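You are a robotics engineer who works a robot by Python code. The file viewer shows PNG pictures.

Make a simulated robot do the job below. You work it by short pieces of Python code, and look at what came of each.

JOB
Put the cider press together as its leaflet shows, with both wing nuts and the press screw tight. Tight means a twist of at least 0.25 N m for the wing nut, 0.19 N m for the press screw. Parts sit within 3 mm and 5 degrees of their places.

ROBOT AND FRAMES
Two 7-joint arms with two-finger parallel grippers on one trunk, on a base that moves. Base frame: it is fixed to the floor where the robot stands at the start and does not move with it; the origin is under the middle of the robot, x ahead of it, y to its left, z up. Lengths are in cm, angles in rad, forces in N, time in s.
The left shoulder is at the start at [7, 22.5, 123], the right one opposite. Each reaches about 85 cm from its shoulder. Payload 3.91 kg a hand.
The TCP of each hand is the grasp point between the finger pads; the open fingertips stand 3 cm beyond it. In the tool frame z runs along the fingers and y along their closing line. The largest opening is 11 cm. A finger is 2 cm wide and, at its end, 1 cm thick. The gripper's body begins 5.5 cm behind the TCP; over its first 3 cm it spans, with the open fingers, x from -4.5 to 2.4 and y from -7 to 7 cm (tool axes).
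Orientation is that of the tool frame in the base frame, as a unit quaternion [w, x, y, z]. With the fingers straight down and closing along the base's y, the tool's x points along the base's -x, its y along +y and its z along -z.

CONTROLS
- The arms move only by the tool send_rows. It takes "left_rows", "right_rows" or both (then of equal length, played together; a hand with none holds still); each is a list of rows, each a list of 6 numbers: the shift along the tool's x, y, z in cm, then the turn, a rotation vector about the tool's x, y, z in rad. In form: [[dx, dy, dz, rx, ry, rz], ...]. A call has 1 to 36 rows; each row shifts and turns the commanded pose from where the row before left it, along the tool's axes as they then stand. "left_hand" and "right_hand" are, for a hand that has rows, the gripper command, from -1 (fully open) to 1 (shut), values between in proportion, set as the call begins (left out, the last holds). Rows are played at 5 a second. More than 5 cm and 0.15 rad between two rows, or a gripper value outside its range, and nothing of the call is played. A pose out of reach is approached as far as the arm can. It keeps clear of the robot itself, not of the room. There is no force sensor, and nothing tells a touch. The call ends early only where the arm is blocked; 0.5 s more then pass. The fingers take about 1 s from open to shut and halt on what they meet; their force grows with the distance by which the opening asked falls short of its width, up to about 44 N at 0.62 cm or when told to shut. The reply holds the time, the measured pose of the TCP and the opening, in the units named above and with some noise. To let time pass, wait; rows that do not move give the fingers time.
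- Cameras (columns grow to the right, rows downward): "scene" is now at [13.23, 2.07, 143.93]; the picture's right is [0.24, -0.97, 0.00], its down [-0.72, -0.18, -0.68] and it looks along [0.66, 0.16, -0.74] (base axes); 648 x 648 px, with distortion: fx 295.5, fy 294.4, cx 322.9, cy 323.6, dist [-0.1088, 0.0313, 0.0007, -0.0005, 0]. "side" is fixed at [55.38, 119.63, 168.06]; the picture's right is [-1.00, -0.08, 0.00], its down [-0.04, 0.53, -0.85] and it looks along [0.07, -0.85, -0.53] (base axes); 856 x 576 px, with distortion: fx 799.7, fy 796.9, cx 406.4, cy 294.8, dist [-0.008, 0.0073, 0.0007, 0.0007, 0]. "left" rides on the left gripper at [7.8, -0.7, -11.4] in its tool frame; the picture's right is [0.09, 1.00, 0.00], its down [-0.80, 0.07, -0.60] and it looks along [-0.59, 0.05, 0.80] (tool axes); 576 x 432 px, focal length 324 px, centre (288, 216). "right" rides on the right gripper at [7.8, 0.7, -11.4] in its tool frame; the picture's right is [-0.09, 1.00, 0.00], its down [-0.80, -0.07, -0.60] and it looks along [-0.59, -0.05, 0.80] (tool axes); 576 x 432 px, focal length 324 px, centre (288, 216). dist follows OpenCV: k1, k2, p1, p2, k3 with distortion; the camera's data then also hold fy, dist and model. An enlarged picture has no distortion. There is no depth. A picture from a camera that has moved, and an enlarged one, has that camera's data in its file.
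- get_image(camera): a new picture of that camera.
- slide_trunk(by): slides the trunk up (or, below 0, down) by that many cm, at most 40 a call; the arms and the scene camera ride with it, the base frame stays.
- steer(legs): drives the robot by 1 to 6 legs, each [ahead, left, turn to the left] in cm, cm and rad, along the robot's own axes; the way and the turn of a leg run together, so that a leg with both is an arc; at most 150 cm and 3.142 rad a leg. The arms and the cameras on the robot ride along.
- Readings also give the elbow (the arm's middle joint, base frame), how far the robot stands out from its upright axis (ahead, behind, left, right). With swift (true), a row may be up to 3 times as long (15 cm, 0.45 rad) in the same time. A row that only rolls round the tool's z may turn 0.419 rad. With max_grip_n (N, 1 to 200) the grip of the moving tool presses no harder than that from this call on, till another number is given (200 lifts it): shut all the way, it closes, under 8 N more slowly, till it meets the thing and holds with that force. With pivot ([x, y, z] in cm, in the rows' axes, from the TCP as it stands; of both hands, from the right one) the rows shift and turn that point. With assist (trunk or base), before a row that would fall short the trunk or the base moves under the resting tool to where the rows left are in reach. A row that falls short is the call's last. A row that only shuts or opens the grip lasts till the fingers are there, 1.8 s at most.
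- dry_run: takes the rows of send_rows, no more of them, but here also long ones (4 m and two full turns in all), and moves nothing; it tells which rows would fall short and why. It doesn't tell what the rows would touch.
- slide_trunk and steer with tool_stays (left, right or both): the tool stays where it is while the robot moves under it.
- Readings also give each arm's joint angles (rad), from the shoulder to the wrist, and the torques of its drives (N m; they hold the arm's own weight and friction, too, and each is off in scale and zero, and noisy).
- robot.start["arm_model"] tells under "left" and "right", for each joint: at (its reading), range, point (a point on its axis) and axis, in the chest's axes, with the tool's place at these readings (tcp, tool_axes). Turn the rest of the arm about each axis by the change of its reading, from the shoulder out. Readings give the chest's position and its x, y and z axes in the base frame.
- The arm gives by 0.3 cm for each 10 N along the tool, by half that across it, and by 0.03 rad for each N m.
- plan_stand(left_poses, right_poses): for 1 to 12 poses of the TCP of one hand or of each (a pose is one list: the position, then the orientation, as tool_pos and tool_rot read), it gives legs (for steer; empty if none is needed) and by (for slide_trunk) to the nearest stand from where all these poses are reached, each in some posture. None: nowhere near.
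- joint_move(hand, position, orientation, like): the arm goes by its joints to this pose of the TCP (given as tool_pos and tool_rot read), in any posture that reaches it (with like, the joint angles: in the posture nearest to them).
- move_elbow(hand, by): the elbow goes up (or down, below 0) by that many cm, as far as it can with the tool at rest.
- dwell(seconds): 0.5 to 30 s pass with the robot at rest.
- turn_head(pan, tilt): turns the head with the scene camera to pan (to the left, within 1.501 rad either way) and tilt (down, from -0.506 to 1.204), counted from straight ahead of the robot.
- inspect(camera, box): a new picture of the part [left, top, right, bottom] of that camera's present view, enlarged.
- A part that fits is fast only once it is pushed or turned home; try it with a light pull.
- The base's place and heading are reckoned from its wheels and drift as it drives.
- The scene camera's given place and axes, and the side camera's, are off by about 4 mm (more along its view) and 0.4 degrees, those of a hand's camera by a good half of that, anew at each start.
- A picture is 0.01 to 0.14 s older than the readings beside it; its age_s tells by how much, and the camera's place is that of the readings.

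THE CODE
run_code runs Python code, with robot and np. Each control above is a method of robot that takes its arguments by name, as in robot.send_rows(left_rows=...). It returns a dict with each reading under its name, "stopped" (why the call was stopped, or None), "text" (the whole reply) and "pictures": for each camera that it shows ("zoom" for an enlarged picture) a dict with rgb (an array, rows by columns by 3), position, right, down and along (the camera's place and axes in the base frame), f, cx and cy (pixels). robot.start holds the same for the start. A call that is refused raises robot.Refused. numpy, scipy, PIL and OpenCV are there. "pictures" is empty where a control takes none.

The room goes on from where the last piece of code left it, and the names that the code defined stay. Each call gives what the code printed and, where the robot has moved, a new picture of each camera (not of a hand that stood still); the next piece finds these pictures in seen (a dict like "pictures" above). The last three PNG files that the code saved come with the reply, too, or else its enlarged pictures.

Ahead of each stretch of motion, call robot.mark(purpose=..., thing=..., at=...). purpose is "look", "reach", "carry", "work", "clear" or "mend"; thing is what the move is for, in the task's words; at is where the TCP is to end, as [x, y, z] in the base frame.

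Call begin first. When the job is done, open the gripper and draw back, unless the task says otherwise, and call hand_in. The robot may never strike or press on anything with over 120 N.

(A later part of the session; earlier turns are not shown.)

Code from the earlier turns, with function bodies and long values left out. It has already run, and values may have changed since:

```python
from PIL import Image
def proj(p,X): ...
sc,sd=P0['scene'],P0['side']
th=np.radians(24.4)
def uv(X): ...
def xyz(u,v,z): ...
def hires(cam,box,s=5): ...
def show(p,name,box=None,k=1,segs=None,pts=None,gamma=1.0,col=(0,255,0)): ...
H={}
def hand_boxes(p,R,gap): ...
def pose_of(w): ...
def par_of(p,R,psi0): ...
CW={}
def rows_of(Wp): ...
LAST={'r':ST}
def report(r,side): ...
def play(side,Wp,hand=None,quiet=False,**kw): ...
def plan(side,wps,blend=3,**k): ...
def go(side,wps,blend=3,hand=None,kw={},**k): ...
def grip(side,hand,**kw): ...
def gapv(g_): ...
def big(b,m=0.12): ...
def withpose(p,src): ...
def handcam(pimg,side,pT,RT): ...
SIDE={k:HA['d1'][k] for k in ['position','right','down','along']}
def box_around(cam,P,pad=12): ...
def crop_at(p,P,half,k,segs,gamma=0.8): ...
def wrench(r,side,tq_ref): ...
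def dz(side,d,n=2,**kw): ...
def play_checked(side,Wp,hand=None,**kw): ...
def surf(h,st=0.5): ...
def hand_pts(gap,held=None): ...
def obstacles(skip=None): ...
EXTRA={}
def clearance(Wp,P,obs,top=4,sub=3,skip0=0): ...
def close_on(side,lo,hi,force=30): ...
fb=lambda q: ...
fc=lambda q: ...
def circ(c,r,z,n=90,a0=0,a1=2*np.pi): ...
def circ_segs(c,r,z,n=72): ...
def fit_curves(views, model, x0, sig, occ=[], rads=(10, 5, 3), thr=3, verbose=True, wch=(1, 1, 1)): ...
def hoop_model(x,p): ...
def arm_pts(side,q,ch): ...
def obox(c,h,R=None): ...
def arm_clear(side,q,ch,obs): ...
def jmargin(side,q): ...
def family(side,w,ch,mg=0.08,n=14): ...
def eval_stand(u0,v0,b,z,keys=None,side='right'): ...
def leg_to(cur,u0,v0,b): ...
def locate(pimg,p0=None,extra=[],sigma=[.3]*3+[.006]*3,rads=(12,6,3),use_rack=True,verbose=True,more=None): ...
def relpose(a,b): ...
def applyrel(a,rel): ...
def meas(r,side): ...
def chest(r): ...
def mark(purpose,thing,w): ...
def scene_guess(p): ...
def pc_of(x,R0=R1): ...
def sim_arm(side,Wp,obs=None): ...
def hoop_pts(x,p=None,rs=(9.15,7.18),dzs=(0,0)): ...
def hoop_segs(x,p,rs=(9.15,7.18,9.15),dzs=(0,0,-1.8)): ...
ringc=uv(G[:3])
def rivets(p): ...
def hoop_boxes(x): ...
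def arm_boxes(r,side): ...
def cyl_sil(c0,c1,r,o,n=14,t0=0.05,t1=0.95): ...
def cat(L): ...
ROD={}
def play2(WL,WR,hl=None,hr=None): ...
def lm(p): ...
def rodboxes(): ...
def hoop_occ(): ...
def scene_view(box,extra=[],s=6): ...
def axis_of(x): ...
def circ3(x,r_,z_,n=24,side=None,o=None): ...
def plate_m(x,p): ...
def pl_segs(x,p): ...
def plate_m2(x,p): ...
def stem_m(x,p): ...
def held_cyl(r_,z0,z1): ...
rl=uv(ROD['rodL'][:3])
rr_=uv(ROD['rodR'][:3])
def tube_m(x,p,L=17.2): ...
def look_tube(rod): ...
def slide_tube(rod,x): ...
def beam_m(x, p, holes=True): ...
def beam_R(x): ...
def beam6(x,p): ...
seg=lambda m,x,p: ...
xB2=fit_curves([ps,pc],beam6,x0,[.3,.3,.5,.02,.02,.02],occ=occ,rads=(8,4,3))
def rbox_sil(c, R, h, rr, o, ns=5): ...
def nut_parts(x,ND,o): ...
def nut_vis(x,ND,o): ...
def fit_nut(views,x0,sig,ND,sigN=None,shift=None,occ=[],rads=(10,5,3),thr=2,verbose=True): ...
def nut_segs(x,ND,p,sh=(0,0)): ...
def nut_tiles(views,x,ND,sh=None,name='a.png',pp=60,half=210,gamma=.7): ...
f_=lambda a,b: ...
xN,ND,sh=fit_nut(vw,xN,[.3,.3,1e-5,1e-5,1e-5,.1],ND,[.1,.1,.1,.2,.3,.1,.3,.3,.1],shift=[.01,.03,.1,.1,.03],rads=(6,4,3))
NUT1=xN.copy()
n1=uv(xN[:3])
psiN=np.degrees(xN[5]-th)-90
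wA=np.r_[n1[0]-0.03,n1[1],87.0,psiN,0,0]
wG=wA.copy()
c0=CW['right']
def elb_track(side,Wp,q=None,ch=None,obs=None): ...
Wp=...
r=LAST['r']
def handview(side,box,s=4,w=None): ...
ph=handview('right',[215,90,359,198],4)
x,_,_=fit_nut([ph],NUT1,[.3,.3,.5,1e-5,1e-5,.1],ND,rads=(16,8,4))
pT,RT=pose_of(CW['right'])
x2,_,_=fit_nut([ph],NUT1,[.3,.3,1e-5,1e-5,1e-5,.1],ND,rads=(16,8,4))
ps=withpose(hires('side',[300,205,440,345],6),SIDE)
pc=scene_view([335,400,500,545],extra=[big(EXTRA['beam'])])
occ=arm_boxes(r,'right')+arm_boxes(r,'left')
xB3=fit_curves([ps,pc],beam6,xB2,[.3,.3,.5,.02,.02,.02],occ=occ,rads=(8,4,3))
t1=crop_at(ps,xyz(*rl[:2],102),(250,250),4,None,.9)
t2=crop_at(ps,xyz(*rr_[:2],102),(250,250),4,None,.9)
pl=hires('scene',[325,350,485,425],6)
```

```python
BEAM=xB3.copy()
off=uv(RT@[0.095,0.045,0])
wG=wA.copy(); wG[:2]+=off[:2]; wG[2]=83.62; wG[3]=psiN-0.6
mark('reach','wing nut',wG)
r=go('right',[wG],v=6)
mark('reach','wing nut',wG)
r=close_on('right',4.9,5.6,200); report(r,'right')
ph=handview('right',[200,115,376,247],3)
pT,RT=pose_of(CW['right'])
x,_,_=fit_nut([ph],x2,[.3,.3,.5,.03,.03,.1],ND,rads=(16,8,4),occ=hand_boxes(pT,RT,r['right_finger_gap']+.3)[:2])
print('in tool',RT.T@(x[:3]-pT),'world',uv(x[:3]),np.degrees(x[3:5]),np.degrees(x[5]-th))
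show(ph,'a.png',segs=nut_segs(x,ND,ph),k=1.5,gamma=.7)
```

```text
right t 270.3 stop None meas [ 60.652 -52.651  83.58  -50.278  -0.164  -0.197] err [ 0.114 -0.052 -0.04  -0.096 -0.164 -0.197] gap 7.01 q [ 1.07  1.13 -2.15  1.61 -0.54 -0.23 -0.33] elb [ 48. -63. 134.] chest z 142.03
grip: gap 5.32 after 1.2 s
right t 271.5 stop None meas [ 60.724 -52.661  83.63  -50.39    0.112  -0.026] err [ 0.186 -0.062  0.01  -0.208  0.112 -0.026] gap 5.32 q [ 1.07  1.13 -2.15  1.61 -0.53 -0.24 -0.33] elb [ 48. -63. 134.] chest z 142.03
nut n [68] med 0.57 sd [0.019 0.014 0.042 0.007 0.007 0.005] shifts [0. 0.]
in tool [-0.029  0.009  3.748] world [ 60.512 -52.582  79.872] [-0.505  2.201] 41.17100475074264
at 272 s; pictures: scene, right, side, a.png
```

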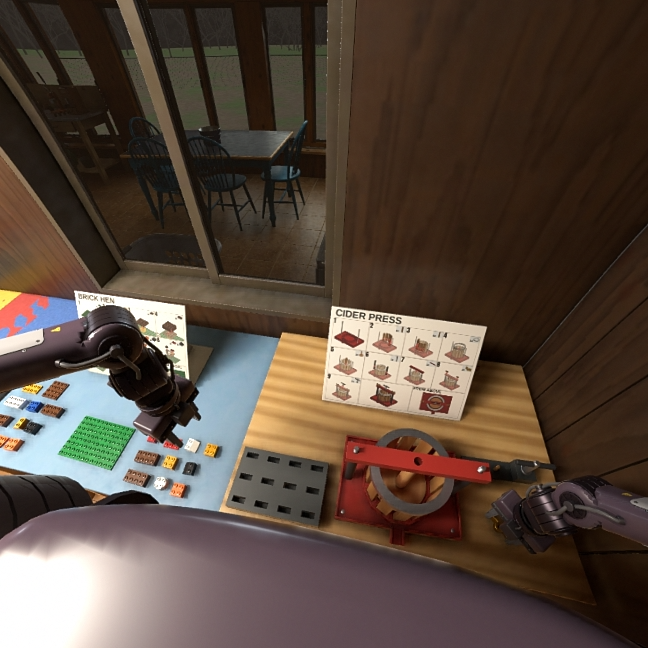

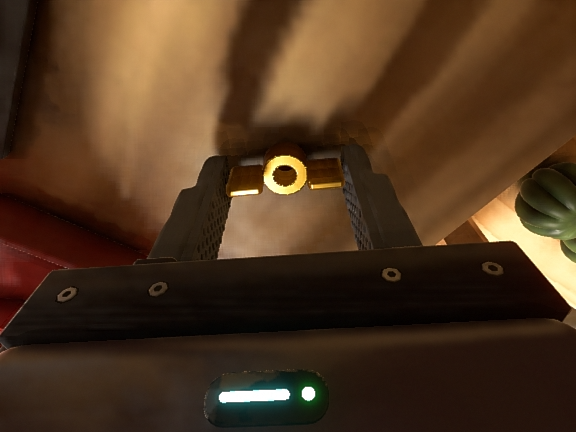

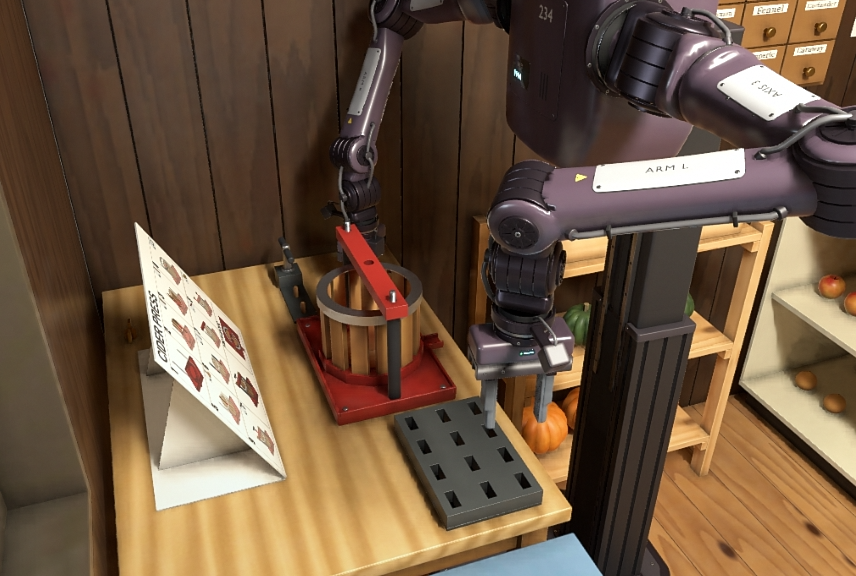

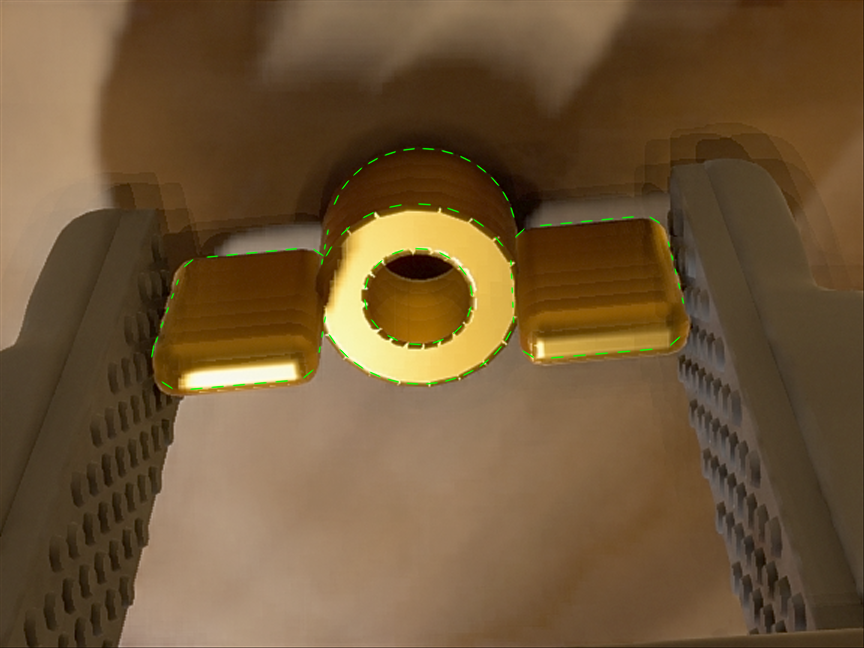

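```python
c0=CW['right']; heldN=surf(np.array([1.06,2.7,1.3]),0.5)+[0,0,2.4]
wH=np.r_[rr_[0]-0.03,rr_[1],107.4,120,0,0]
for wps,bl in [([np.r_[c0[0]+.3,c0[1],88,c0[3]+8,0,0],np.r_[69,-51,98,15,0,0],np.r_[69.5,-46.5,109,75,0,0],np.r_[wH[:2],109.2,113,0,0],wH],[(2,3),(5,5),(4,3),(2,1.2)])]:
    Wp=plan('right',wps,blend=bl,w=0.72); clearance(Wp,hand_pts(5.4,heldN),obstacles(),top=6)
    E=elb_track('right',Wp); print(len(Wp),E[:,7].round(1)); print(E[-1].round(2)); print(Wp[::2,:4].round(1))
    print(robot.dry_run(right_rows=rows_of(Wp))['text'])
```

```text
clear 24 rows [('rodR', (0.73, 24.0)), ('beam', (2.48, 24.0)), ('slvR', (4.27, 13.0)), ('screw', (5.26, 0.0)), ('tray', (6.56, 0.7)), ('hoop20', (7.7, 24.0))]
25 [3.7 3.5 3.  2.5 2.4 2.3 2.4 2.4 2.5 2.5 2.5 2.5 2.5 2.5 2.5 2.5 2.5 2.6 2.8 3.  3.3 3.6 3.9 4.1 4.1]
[ 66.65 -40.25 107.4  120.    52.14 -62.57 144.22   4.13   1.78   1.09  -2.14   2.18  -1.2   -0.13  -2.68   0.  ]
[[ 60.5 -52.6  83.6 -50.2]
 [ 60.7 -52.6  86.  -45.9]
 [ 62.4 -52.3  89.9 -31.1]
 [ 64.8 -51.8  92.8 -14.7]
 [ 67.  -51.3  95.7   1.6]
 [ 68.4 -50.6  98.6  17.9]
 [ 69.1 -49.5 101.5  34.3]
 [ 69.3 -48.3 104.5  50.6]
 [ 69.3 -47.  107.2  67. ]
 [ 68.8 -45.  108.8  83.3]
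 [ 67.7 -42.4 109.1  99.7]
 [ 66.7 -40.4 108.6 114.6]
 [ 66.7 -40.3 107.4 120. ]]
every row is in reach
at 272 s; pictures: scene, side
```

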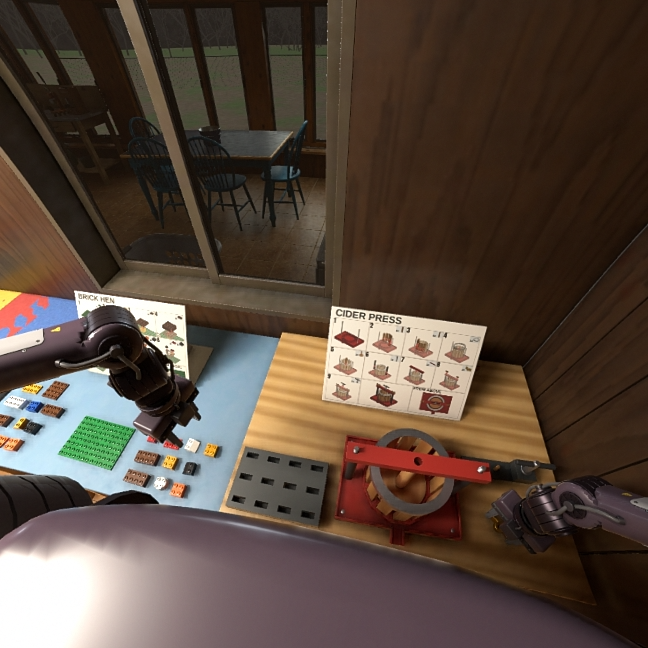

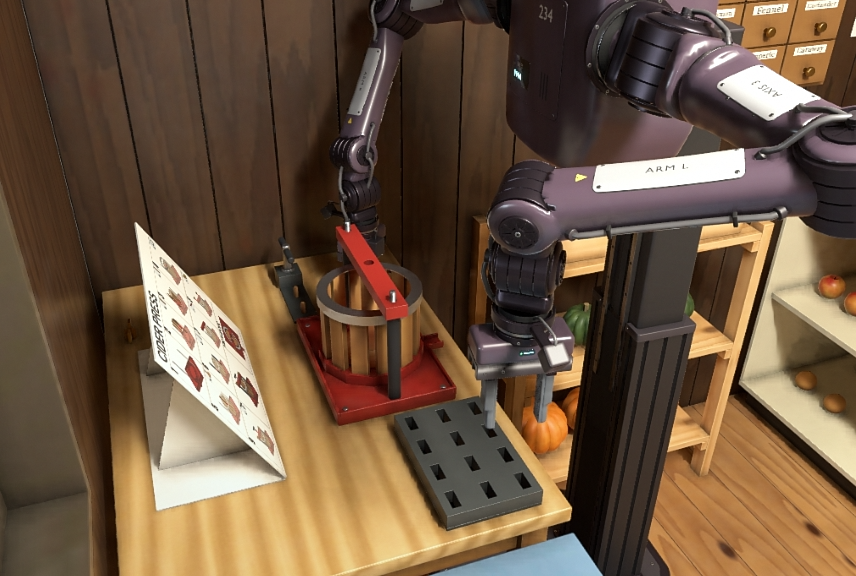

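```python
wH[3]=105
Wp=plan('right',[np.r_[c0[0]+.3,c0[1],88,c0[3]+8,0,0],np.r_[69.5,-51,98,10,0,0],np.r_[70,-46.5,109,65,0,0],np.r_[wH[:2],109.2,99,0,0],wH],blend=[(2,3),(5,5),(4,3),(2,1.2)],w=0.72)
clearance(Wp,hand_pts(5.4,heldN),obstacles(),top=3)
mark('carry','wing nut',np.r_[wH[:2],106.3])
r=play_checked('right',Wp)
pT,RT=pose_of(CW['right'])
ph=handview('right',[200,90,376,222],3)
ps=withpose(hires('side',box_around('side',[xyz(*rr_[:2],104)],30),6),SIDE)
pc=scene_view([400,410,545,530],extra=[big(EXTRA['beam'])])
x0=np.r_[pT+RT@[0,0,3.72],0,0,th+np.radians(CW['right'][3]+90)]
occ=arm_boxes(r,'right')
xh,_,_=fit_nut([ph],x0,[.3,.3,.5,.03,.03,.1],ND,rads=(16,8,4),occ=hand_boxes(pT,RT,5.6)[:2]); print('hand: in tool',RT.T@(xh[:3]-pT))
nut_tiles([ps,pc,ph],xh,ND)
```

```text
clear 22 rows [('rodR', (0.73, 22.0)), ('beam', (2.48, 22.0)), ('slvR', (4.12, 12.0))]
right t 276.4 stop None meas [ 66.61  -40.275 107.38  105.137   0.202   0.158] err [-0.042 -0.02  -0.02   0.137  0.202  0.158] gap 5.32 q [ 1.77  1.11 -2.11  2.18 -1.22 -0.12 -2.42] elb [ 51. -63. 144.] chest z 141.84
locate n 207 med 0.32 d [-0.11   0.154  0.003] [ 0.02   0.016 -0.042] sd [0.049 0.049 0.04 ]
nut n [74] med 0.34 sd [0.012 0.016 0.036 0.006 0.006 0.004] shifts [0. 0.]
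hand: in tool [ 0.047 -0.009  3.756]
at 276 s; pictures: scene, right, side, a.png
```

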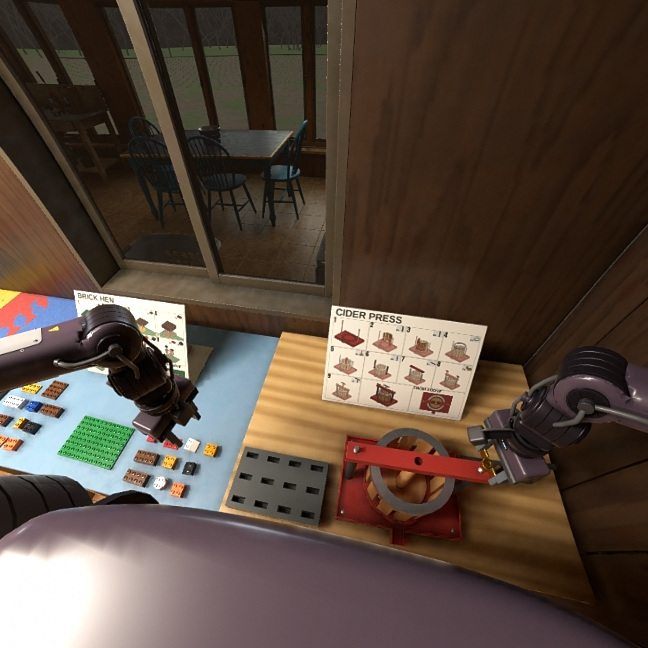

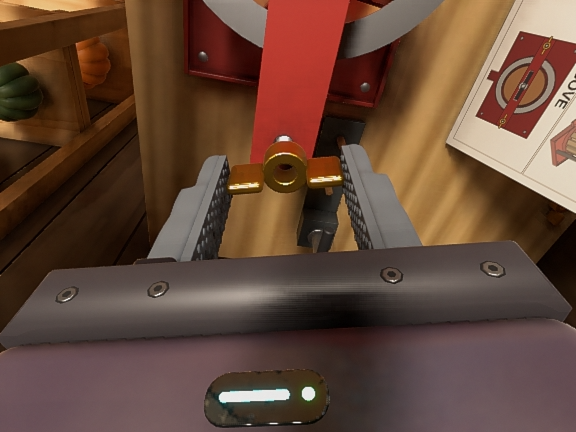

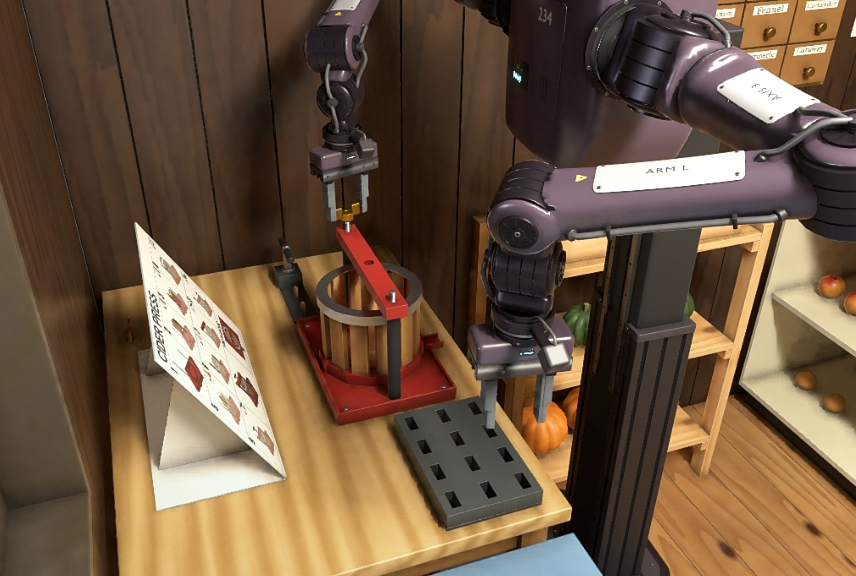

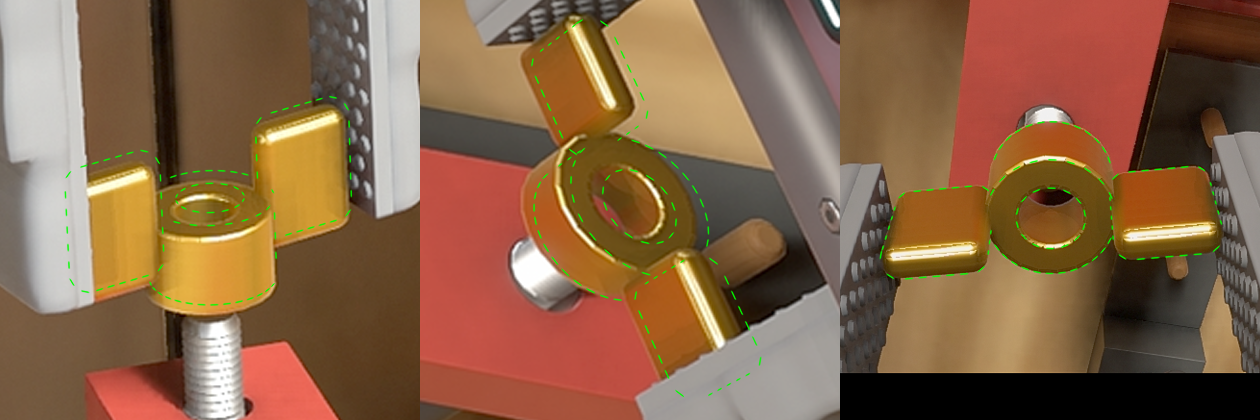

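```python
x0=xh.copy(); x0[2]-=0.15; x0[3:5]=0
fo=hand_boxes(pT,RT,5.6)[:3]
xs,_,_=fit_nut([ps,pc],x0,[.3,.3,.5,.03,.03,.1],ND,rads=(7,4,3),occ=fo)
print('nut',uv(xs[:3]),'vs rod',uv(xs[:3])-rr_[:3],'lean',np.degrees(uv(np.r_[xs[3:5],0])),'yaw',np.degrees(xs[5]-th)-90,'in commanded tool',RT.T@(xs[:3]-pT))
nut_tiles([ps,pc],xs,ND,pp=80,half=300)
```

```text
nut n [63, 77] med 0.28 sd [0.011 0.011 0.008 0.006 0.007 0.006] shifts [0. 0. 0. 0.]
nut [ 66.713 -40.117 103.512] vs rod [0.031 0.138 0.544] lean [-0.203  0.528  0.   ] yaw 105.22031637805264 in commanded tool [0.117 0.095 3.888]
at 276 s; pictures: a.png
```

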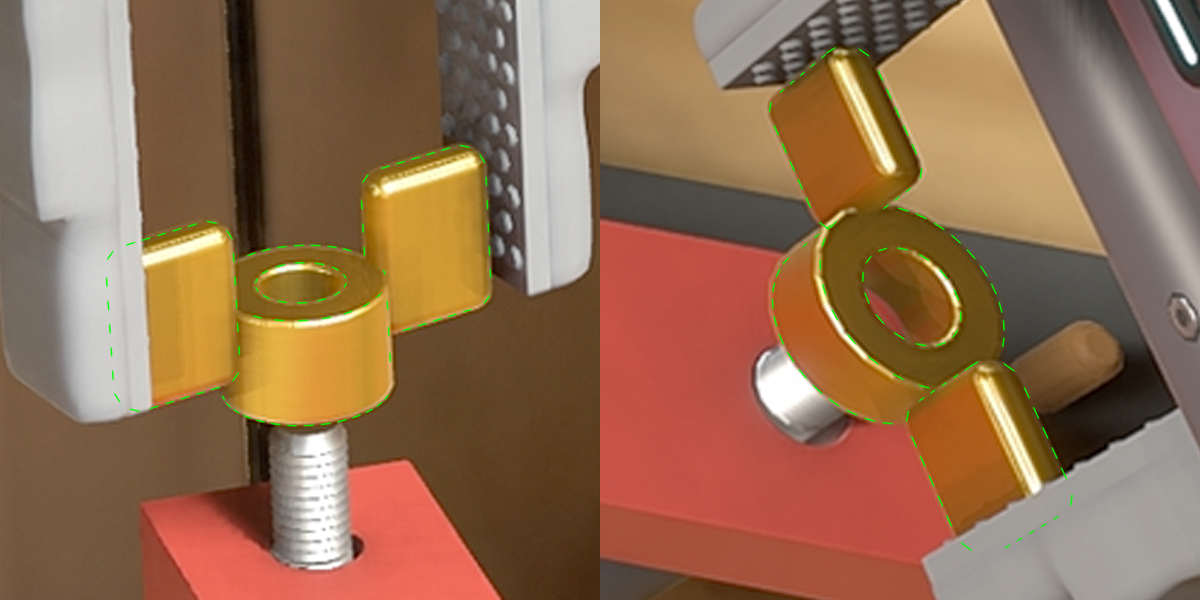

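```python
rodm=lambda x,p: cat([cyl_sil(np.r_[x[:2],101.4],np.r_[x[:2],x[2]-0.35],0.5,p['position'],8),circ(x,ROD['rodR'][4],x[2],16)])
for n in ROD:
    xr=fit_curves([H['d11'],H['s11']],rodm,ROD[n][:3],[.2,.2,.2],rads=(4,3)); print(n,uv(xr)-uv(ROD[n][:3]))
tq0=np.array(LAST['r']['right_joint torques'])
c0=CW['right'].copy(); e=uv(xs[:3])-rr_[:3]
w1=c0.copy(); w1[:2]-=e[:2]; w1[2]-=0.3; w1[3]=120
w2=w1.copy(); w2[2]=c0[2]-0.544-0.45; w2[3]=132
ZOFF=c0[2]-xs[2]   # commanded TCP z minus nut bottom z
mark('carry','wing nut',w2)
Wp=np.array([c0,(c0+w1)/2,w1,w1+(w2-w1)*.4,w1+(w2-w1)*.75,w2])
r=play('right',Wp); print(wrench(r,'right',tq0))
def nut_now(rod,zguess,yaw=None,scene=True,name='a.png',gap=5.6,side='right'):
    pT,RT=pose_of(CW[side]); V=[withpose(hires('side',box_around('side',[xyz(*rod[:2],zguess+1)],30),6),SIDE)]
    if scene:
        q=proj(scene_guess(dict(sc,**{k:v for k,v in robot.get_image(camera='scene')['pictures']['scene'].items()})),xyz(*rod[:2],zguess)) 
        V.append(scene_view([q[0]-95,q[1]-55,q[0]+35,q[1]+50] if rod[1]<-27 else [q[0]-35,q[1]-55,q[0]+95,q[1]+50],extra=[big(EXTRA['beam'])]))
    x0=np.r_[xyz(*rod[:2],zguess),0,0,th+np.radians(CW[side][3]+90 if yaw is None else yaw)]
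    x,_,_=fit_nut(V,x0,[.1,.1,.5,.02,.02,.1],ND,rads=(9,5,3),occ=hand_boxes(pT,RT,gap)[:3]+arm_boxes(LAST['r'],side)[:4]+arm_boxes(LAST['r'],side)[-1:])
    print('nut z %.3f'%x[2],'off',uv(x[:3])[:2]-rod[:2],'lean',np.degrees(uv(np.r_[x[3:5],0]))[:2],'yaw-90',round(np.degrees(x[5]-th)-90,1),'hand psi',CW[side][3],'TCPcmd-nut %.3f'%(CW[side][2]-x[2]))
    if name: nut_tiles(V,x,ND,name=name,pp=70,half=260)
    return x
xs=nut_now(rr_,102.6)
```

```text
curves n [28, 23] med 0.2 sd [0.007 0.01  0.011]
rodL [-0.004  0.    -0.001]
curves n [26, 28] med 0.31 sd [0.009 0.012 0.013]
rodR [ 0.001 -0.008 -0.003]
right t 277.6 stop None meas [ 66.649 -40.434 106.3   131.835   0.112  -0.024] err [ 0.027 -0.041 -0.106 -0.165  0.112 -0.024] gap 5.32 q [ 1.76  1.1  -2.13  2.17 -1.2  -0.14 -2.91] elb [ 51. -63. 144.] chest z 141.84
[ 2.41   2.058 -3.036 -0.472  0.644  0.051]
locate n 254 med 0.25 d [-0.156  0.18   0.019] [ 0.009 -0.007 -0.044] sd [0.047 0.048 0.036]
nut n [52, 8] med 0.31 sd [0.017 0.079 0.04  0.007 0.009 0.007] shifts [0. 0. 0. 0.]
nut z 102.590 off [0.027 0.045] lean [0.025 0.275] yaw-90 132.1 hand psi 132.0 TCPcmd-nut 3.816
at 278 s; pictures: scene, right, side, a.png
```

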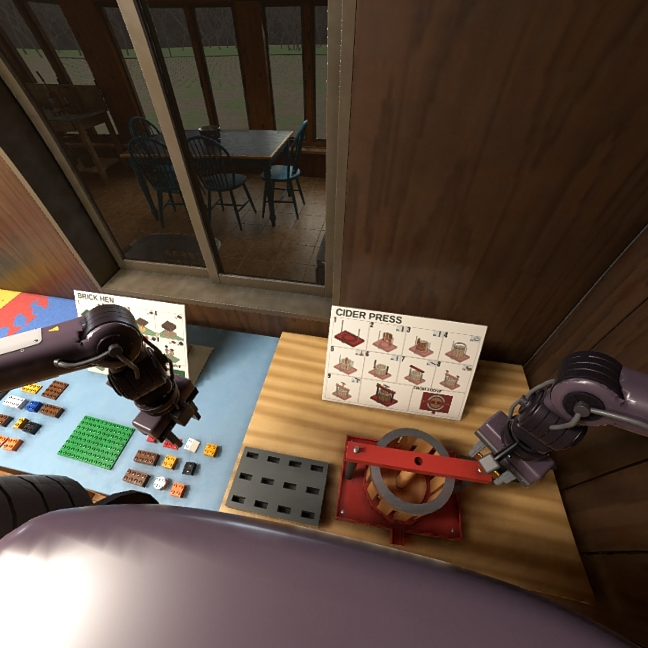

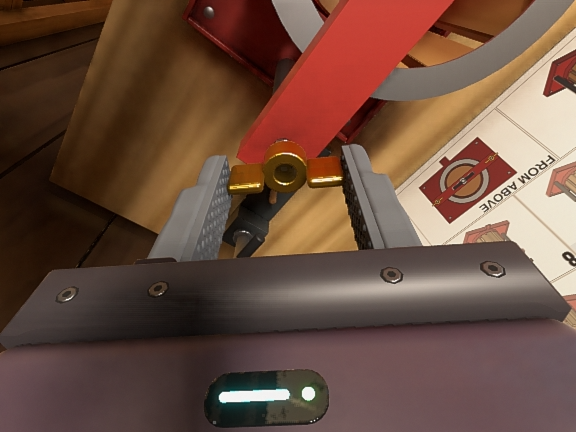

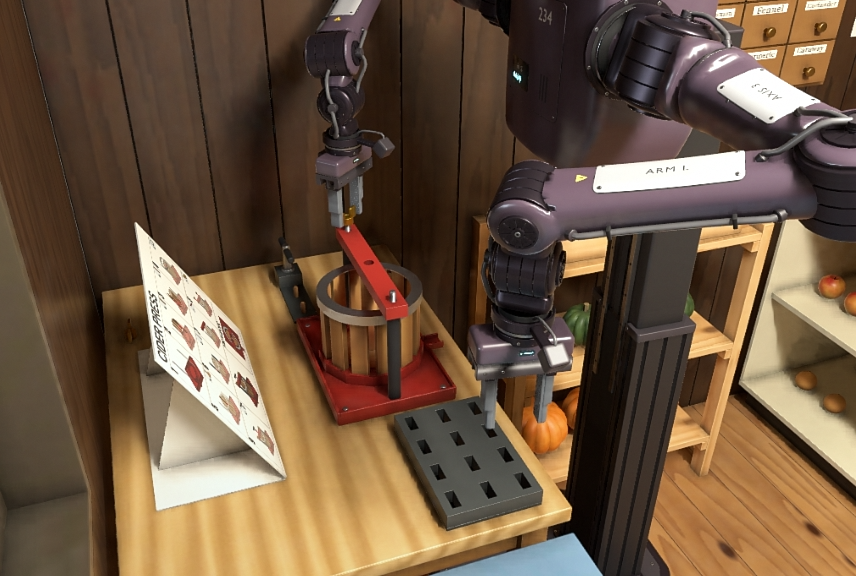

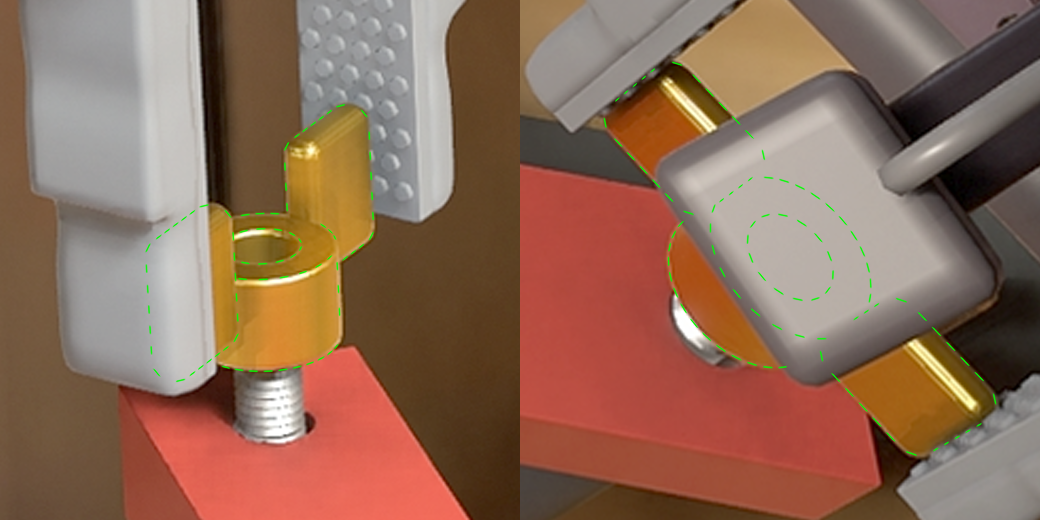

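```python
mark('work','wing nut',CW['right']-[0,0,.2,0,0,0])
r=dz('right',-0.2,2); print(wrench(r,'right',tq0))
def nut_side(rod,zguess,yaw=None,name='a.png',gap=5.6,side='right'):
    pT,RT=pose_of(CW[side]); V=[withpose(hires('side',box_around('side',[xyz(*rod[:2],zguess+1)],30),6),SIDE)]
    x0=np.r_[xyz(*rod[:2],zguess),0,0,th+np.radians(CW[side][3]+90 if yaw is None else yaw)]
    occ=hand_boxes(pT,RT,gap)[:3]
    x,_,sh=fit_nut(V,x0,[1e-5,1e-5,.5,1e-5,1e-5,.1],ND,rads=(9,5,3),occ=occ,shift=[0.01],verbose=False)
    print('nut z %.3f'%(x[2]-sh[0,1]/.87),'yaw-90',round(np.degrees(x[5]-th)-90,1),'hand psi',round(CW[side][3],1),'TCPcmd-nut %.3f'%(CW[side][2]-x[2]+sh[0,1]/.87),'side shift %.3f'%sh[0,0])
    if name: nut_tiles(V,x,ND,sh,name=name,pp=70,half=260)
    return x
xs=nut_side(rr_,102.5)
```

```text
right t 278.2 stop None meas [ 66.724 -40.413 106.26  131.835   0.112  -0.024] err [ 0.102 -0.02   0.054 -0.165  0.112 -0.024] gap 5.32 q [ 1.75  1.1  -2.13  2.17 -1.19 -0.15 -2.91] elb [ 51. -63. 144.] chest z 141.83
[ 2.095  2.005 -2.725 -0.438  0.377  0.061]
nut z 102.351 yaw-90 132.4 hand psi 132.0 TCPcmd-nut 3.855 side shift -0.009
at 278 s; pictures: scene, side, a.png
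```

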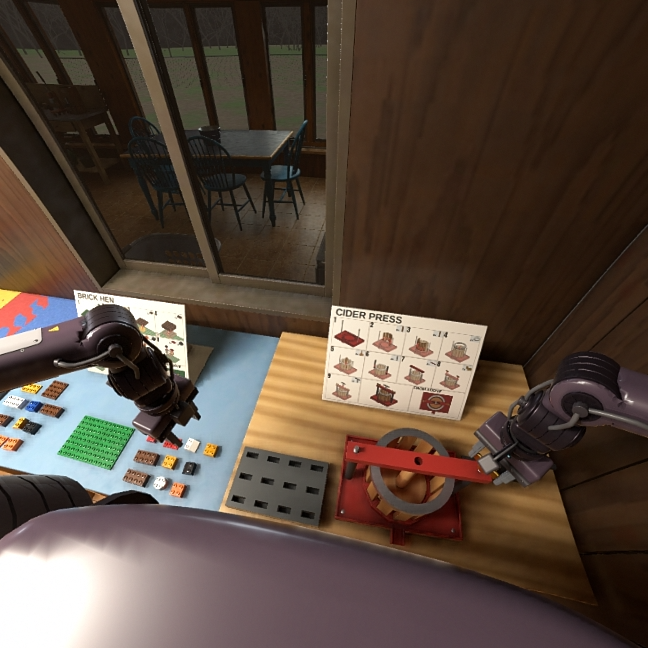

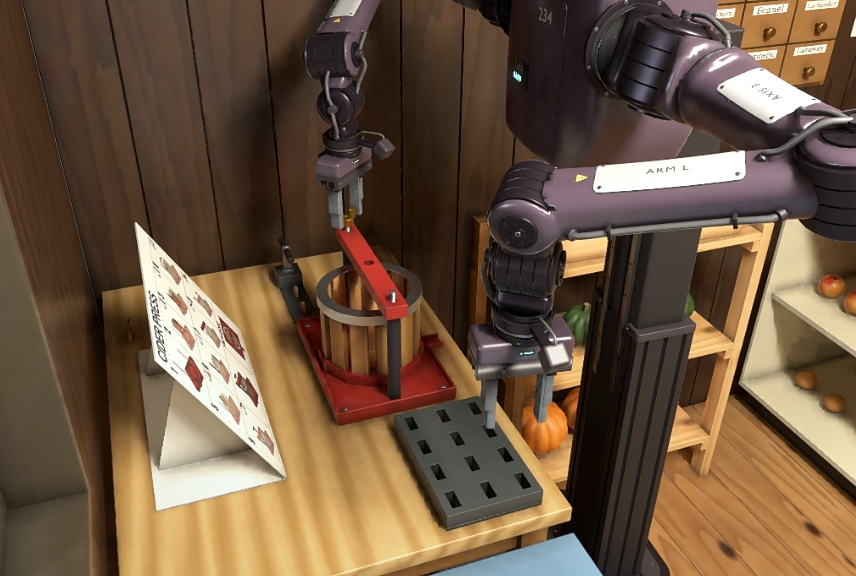

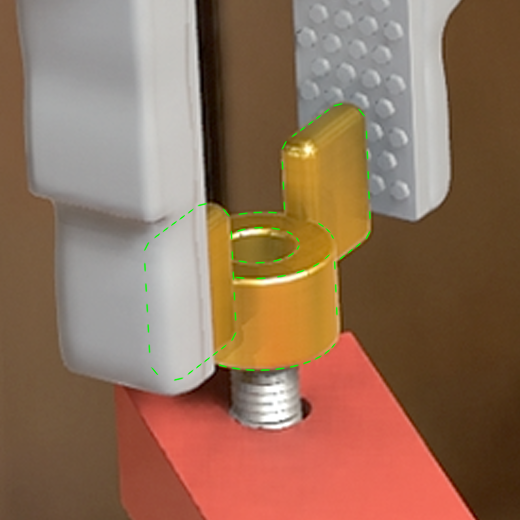

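```python
tq1=np.array(LAST['r']['right_joint torques'])
mark('work','wing nut',CW['right']-[0,0,.8,0,0,0])
for i in range(3):
    r=dz('right',-0.33,2,quiet=True); print(wrench(r,'right',tq1).round(2))
    xs=nut_side(rr_,CW['right'][2]-3.8)
    if CW['right'][2]-xs[2]<3.78: break
```

```text
[-0.54 -0.78  0.04  0.16 -0.05  0.01]
nut z 102.085 yaw-90 131.9 hand psi 132.0 TCPcmd-nut 3.791 side shift -0.006
[ 1.34  1.21  1.42 -0.4   0.55 -0.1 ]
nut z 101.795 yaw-90 132.6 hand psi 132.0 TCPcmd-nut 3.751 side shift -0.013
at 280 s; pictures: scene, right, side, a.png
```

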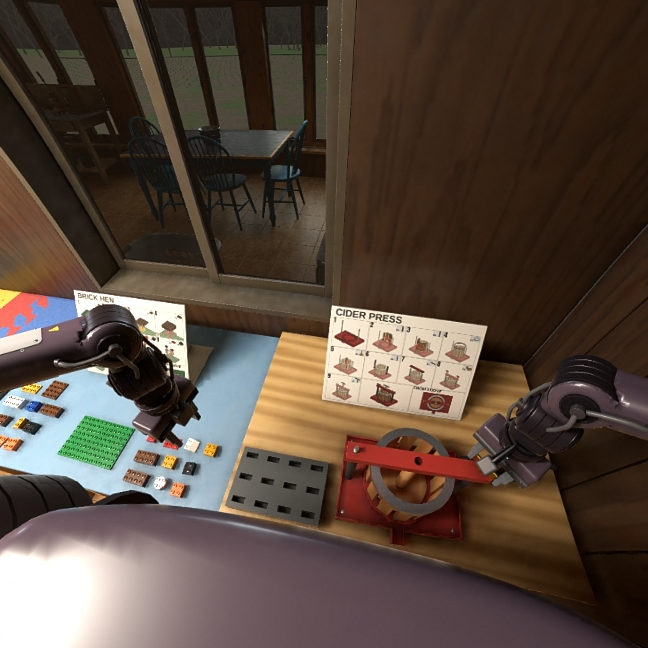

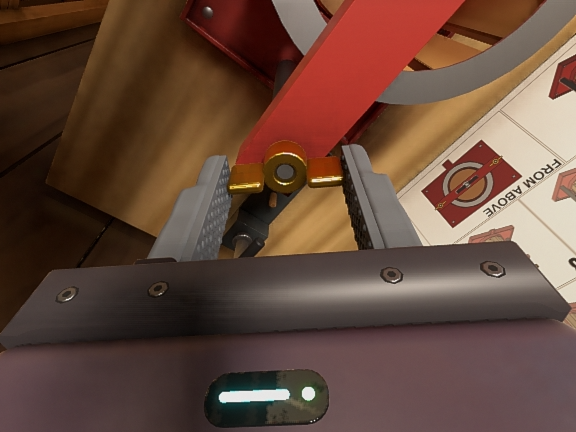

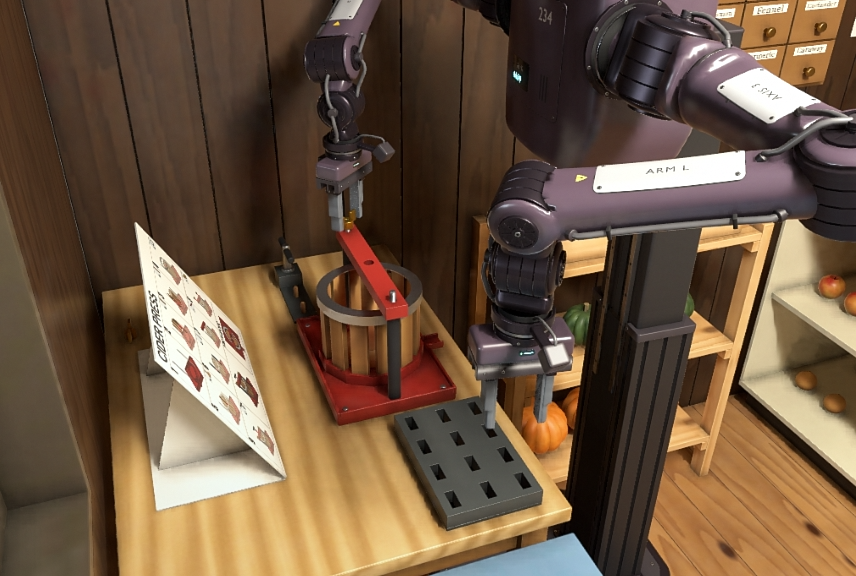

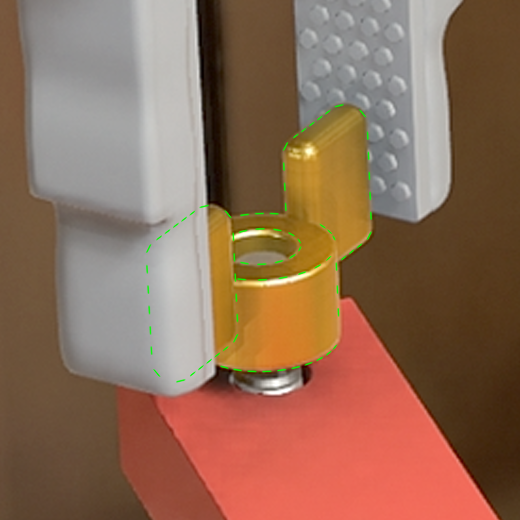

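```python
r=dz('right',-0.3,2); print(wrench(r,'right',tq1).round(2))
xs=nut_side(rr_,CW['right'][2]-3.7)
```

```text
right t 280.0 stop None meas [ 66.757 -40.461 105.61  131.947   0.136   0.088] err [ 0.136 -0.068  0.364 -0.053  0.136  0.088] gap 5.32 q [ 1.74  1.09 -2.14  2.15 -1.18 -0.16 -2.92] elb [ 52. -63. 144.] chest z 141.69
[ 1.72  1.35 -7.44  0.09  0.23  0.03]
nut z 101.719 yaw-90 132.3 hand psi 132.0 TCPcmd-nut 3.527 side shift -0.009
at 280 s; pictures: scene, side, a.png
```

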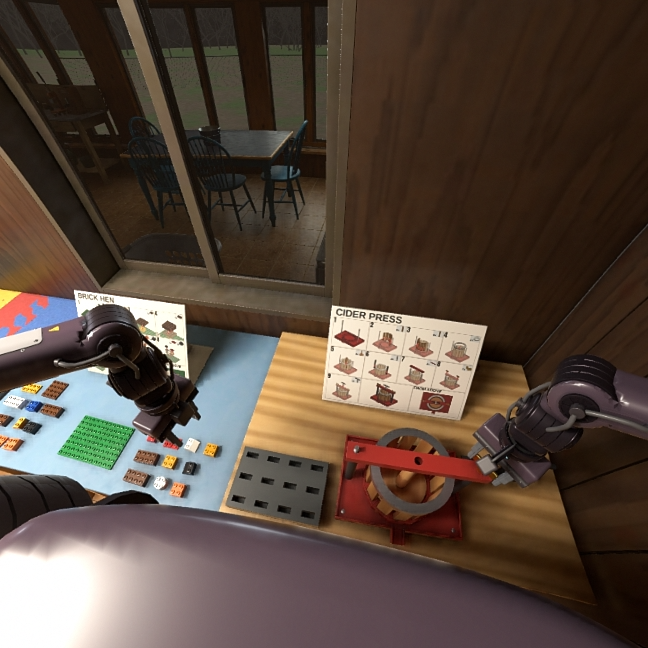

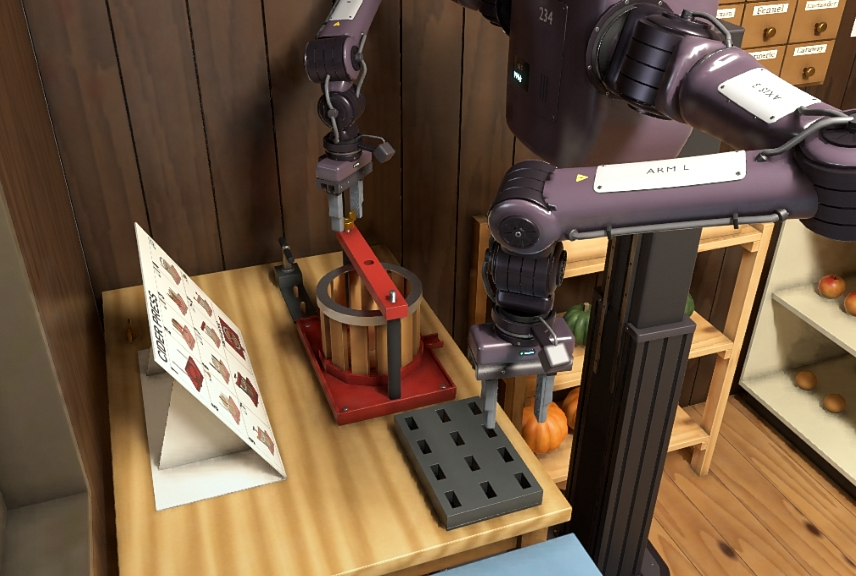

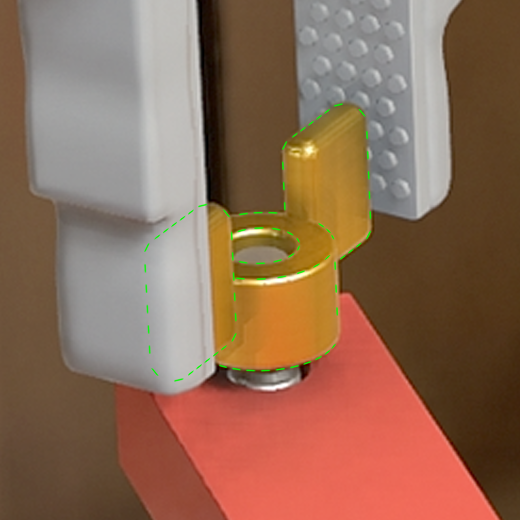

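```python
def roll(side,deg,dzz=0,step=22,hand=None,ease=True,quiet=True):
    w=CW[side].copy(); n=int(np.ceil(abs(deg)/step-1e-9))
    if dzz: n=max(n,int(np.ceil(abs(deg)/8.4)))
    s=np.linspace(0,1,n+1)
    if ease and not dzz and abs(deg)>2*step:
        k=int(np.ceil(abs(deg)/step-1)); d=np.r_[.5,np.ones(k),.5]; s=np.r_[0,np.cumsum(d)]/d.sum()
    Wp=np.tile(w,(len(s),1)); Wp[:,3]+=deg*s; Wp[:,2]+=dzz*s
    r=play(side,Wp,hand,quiet=True); m=par_of(*meas(r,side),CW[side][3])
    print('t',r['t'],'psi',round(CW[side][3],1),'err',(m-CW[side])[:4].round(2),'j7 %.3f'%r[side+'_joint angles'][6],'tq7',r[side+'_joint torques'][6],'gap',r[side+'_finger_gap'],'F',wrench(r,side,tq1).round(2))
    return r
print(tq0,tq1,LAST['r']['right_joint torques'])
mark('work','wing nut',CW['right'])
r=roll('right',-90,step=18)
xs=nut_side(rr_,101.6)
```

```text
[11.2  -0.56  6.3   1.49 -0.03  0.08 -0.02] [10.6  -1.31  6.26  1.25  0.13  0.03 -0.08] [8.5, -1.57, 5.32, 0.87, 0.61, 0.15, -0.11]
t 281.7 psi 42.0 err [ 0.1  -0.07  0.33 -0.03] j7 -1.368 tq7 0.02 gap 5.32 F [-0.92 -1.36 -4.76  0.64 -0.55 -0.1 ]
nut z 101.671 yaw-90 42.5 hand psi 42.0 TCPcmd-nut 3.575 side shift -0.011
at 282 s; pictures: scene, right, side, a.png
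```

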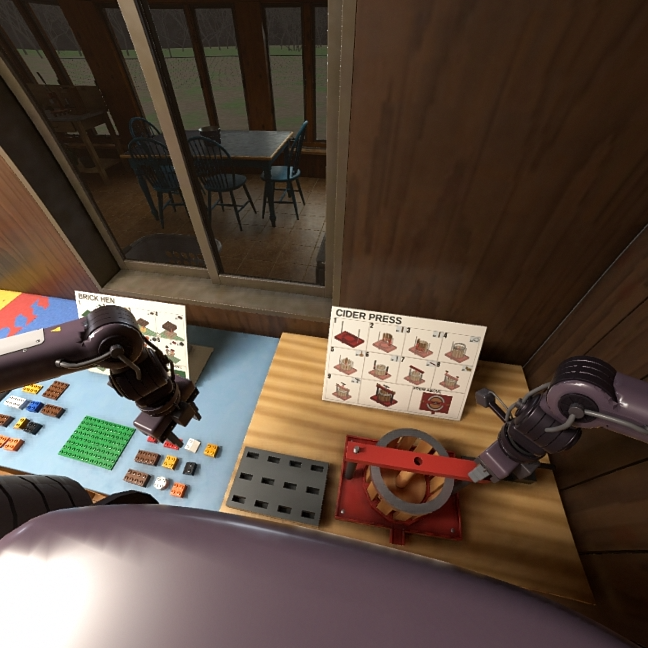

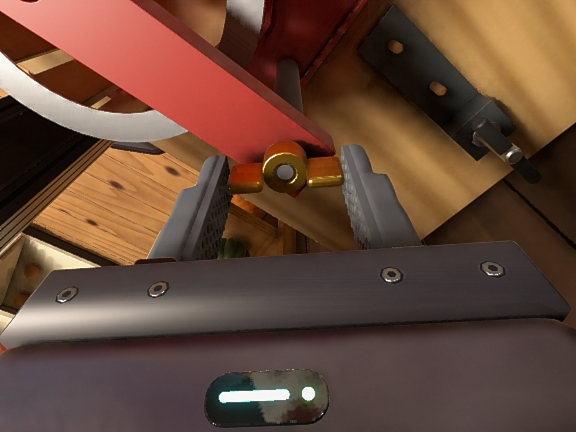

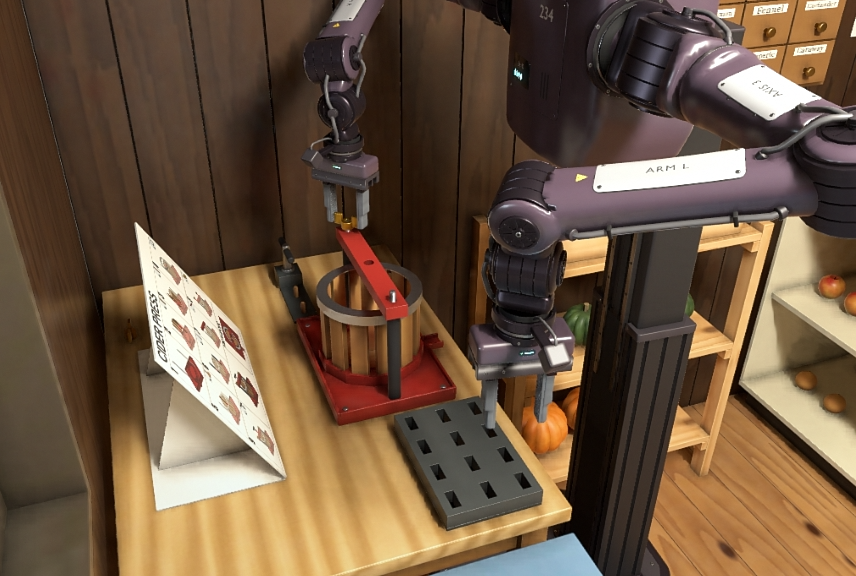

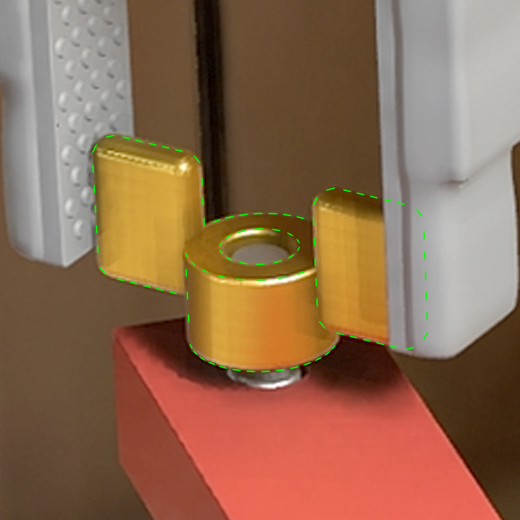

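```python
r=roll('right',-192,step=22)
xs=nut_side(rr_,101.55)
```

```text
t 284.0 psi -150.0 err [0.2  0.02 0.29 0.22] j7 1.962 tq7 0.0 gap 5.32 F [-3.37 -3.65 -3.25  1.1  -0.84 -0.08]
nut z 101.594 yaw-90 -148.8 hand psi -150.0 TCPcmd-nut 3.652 side shift -0.006
at 284 s; pictures: scene, right, side, a.png
```

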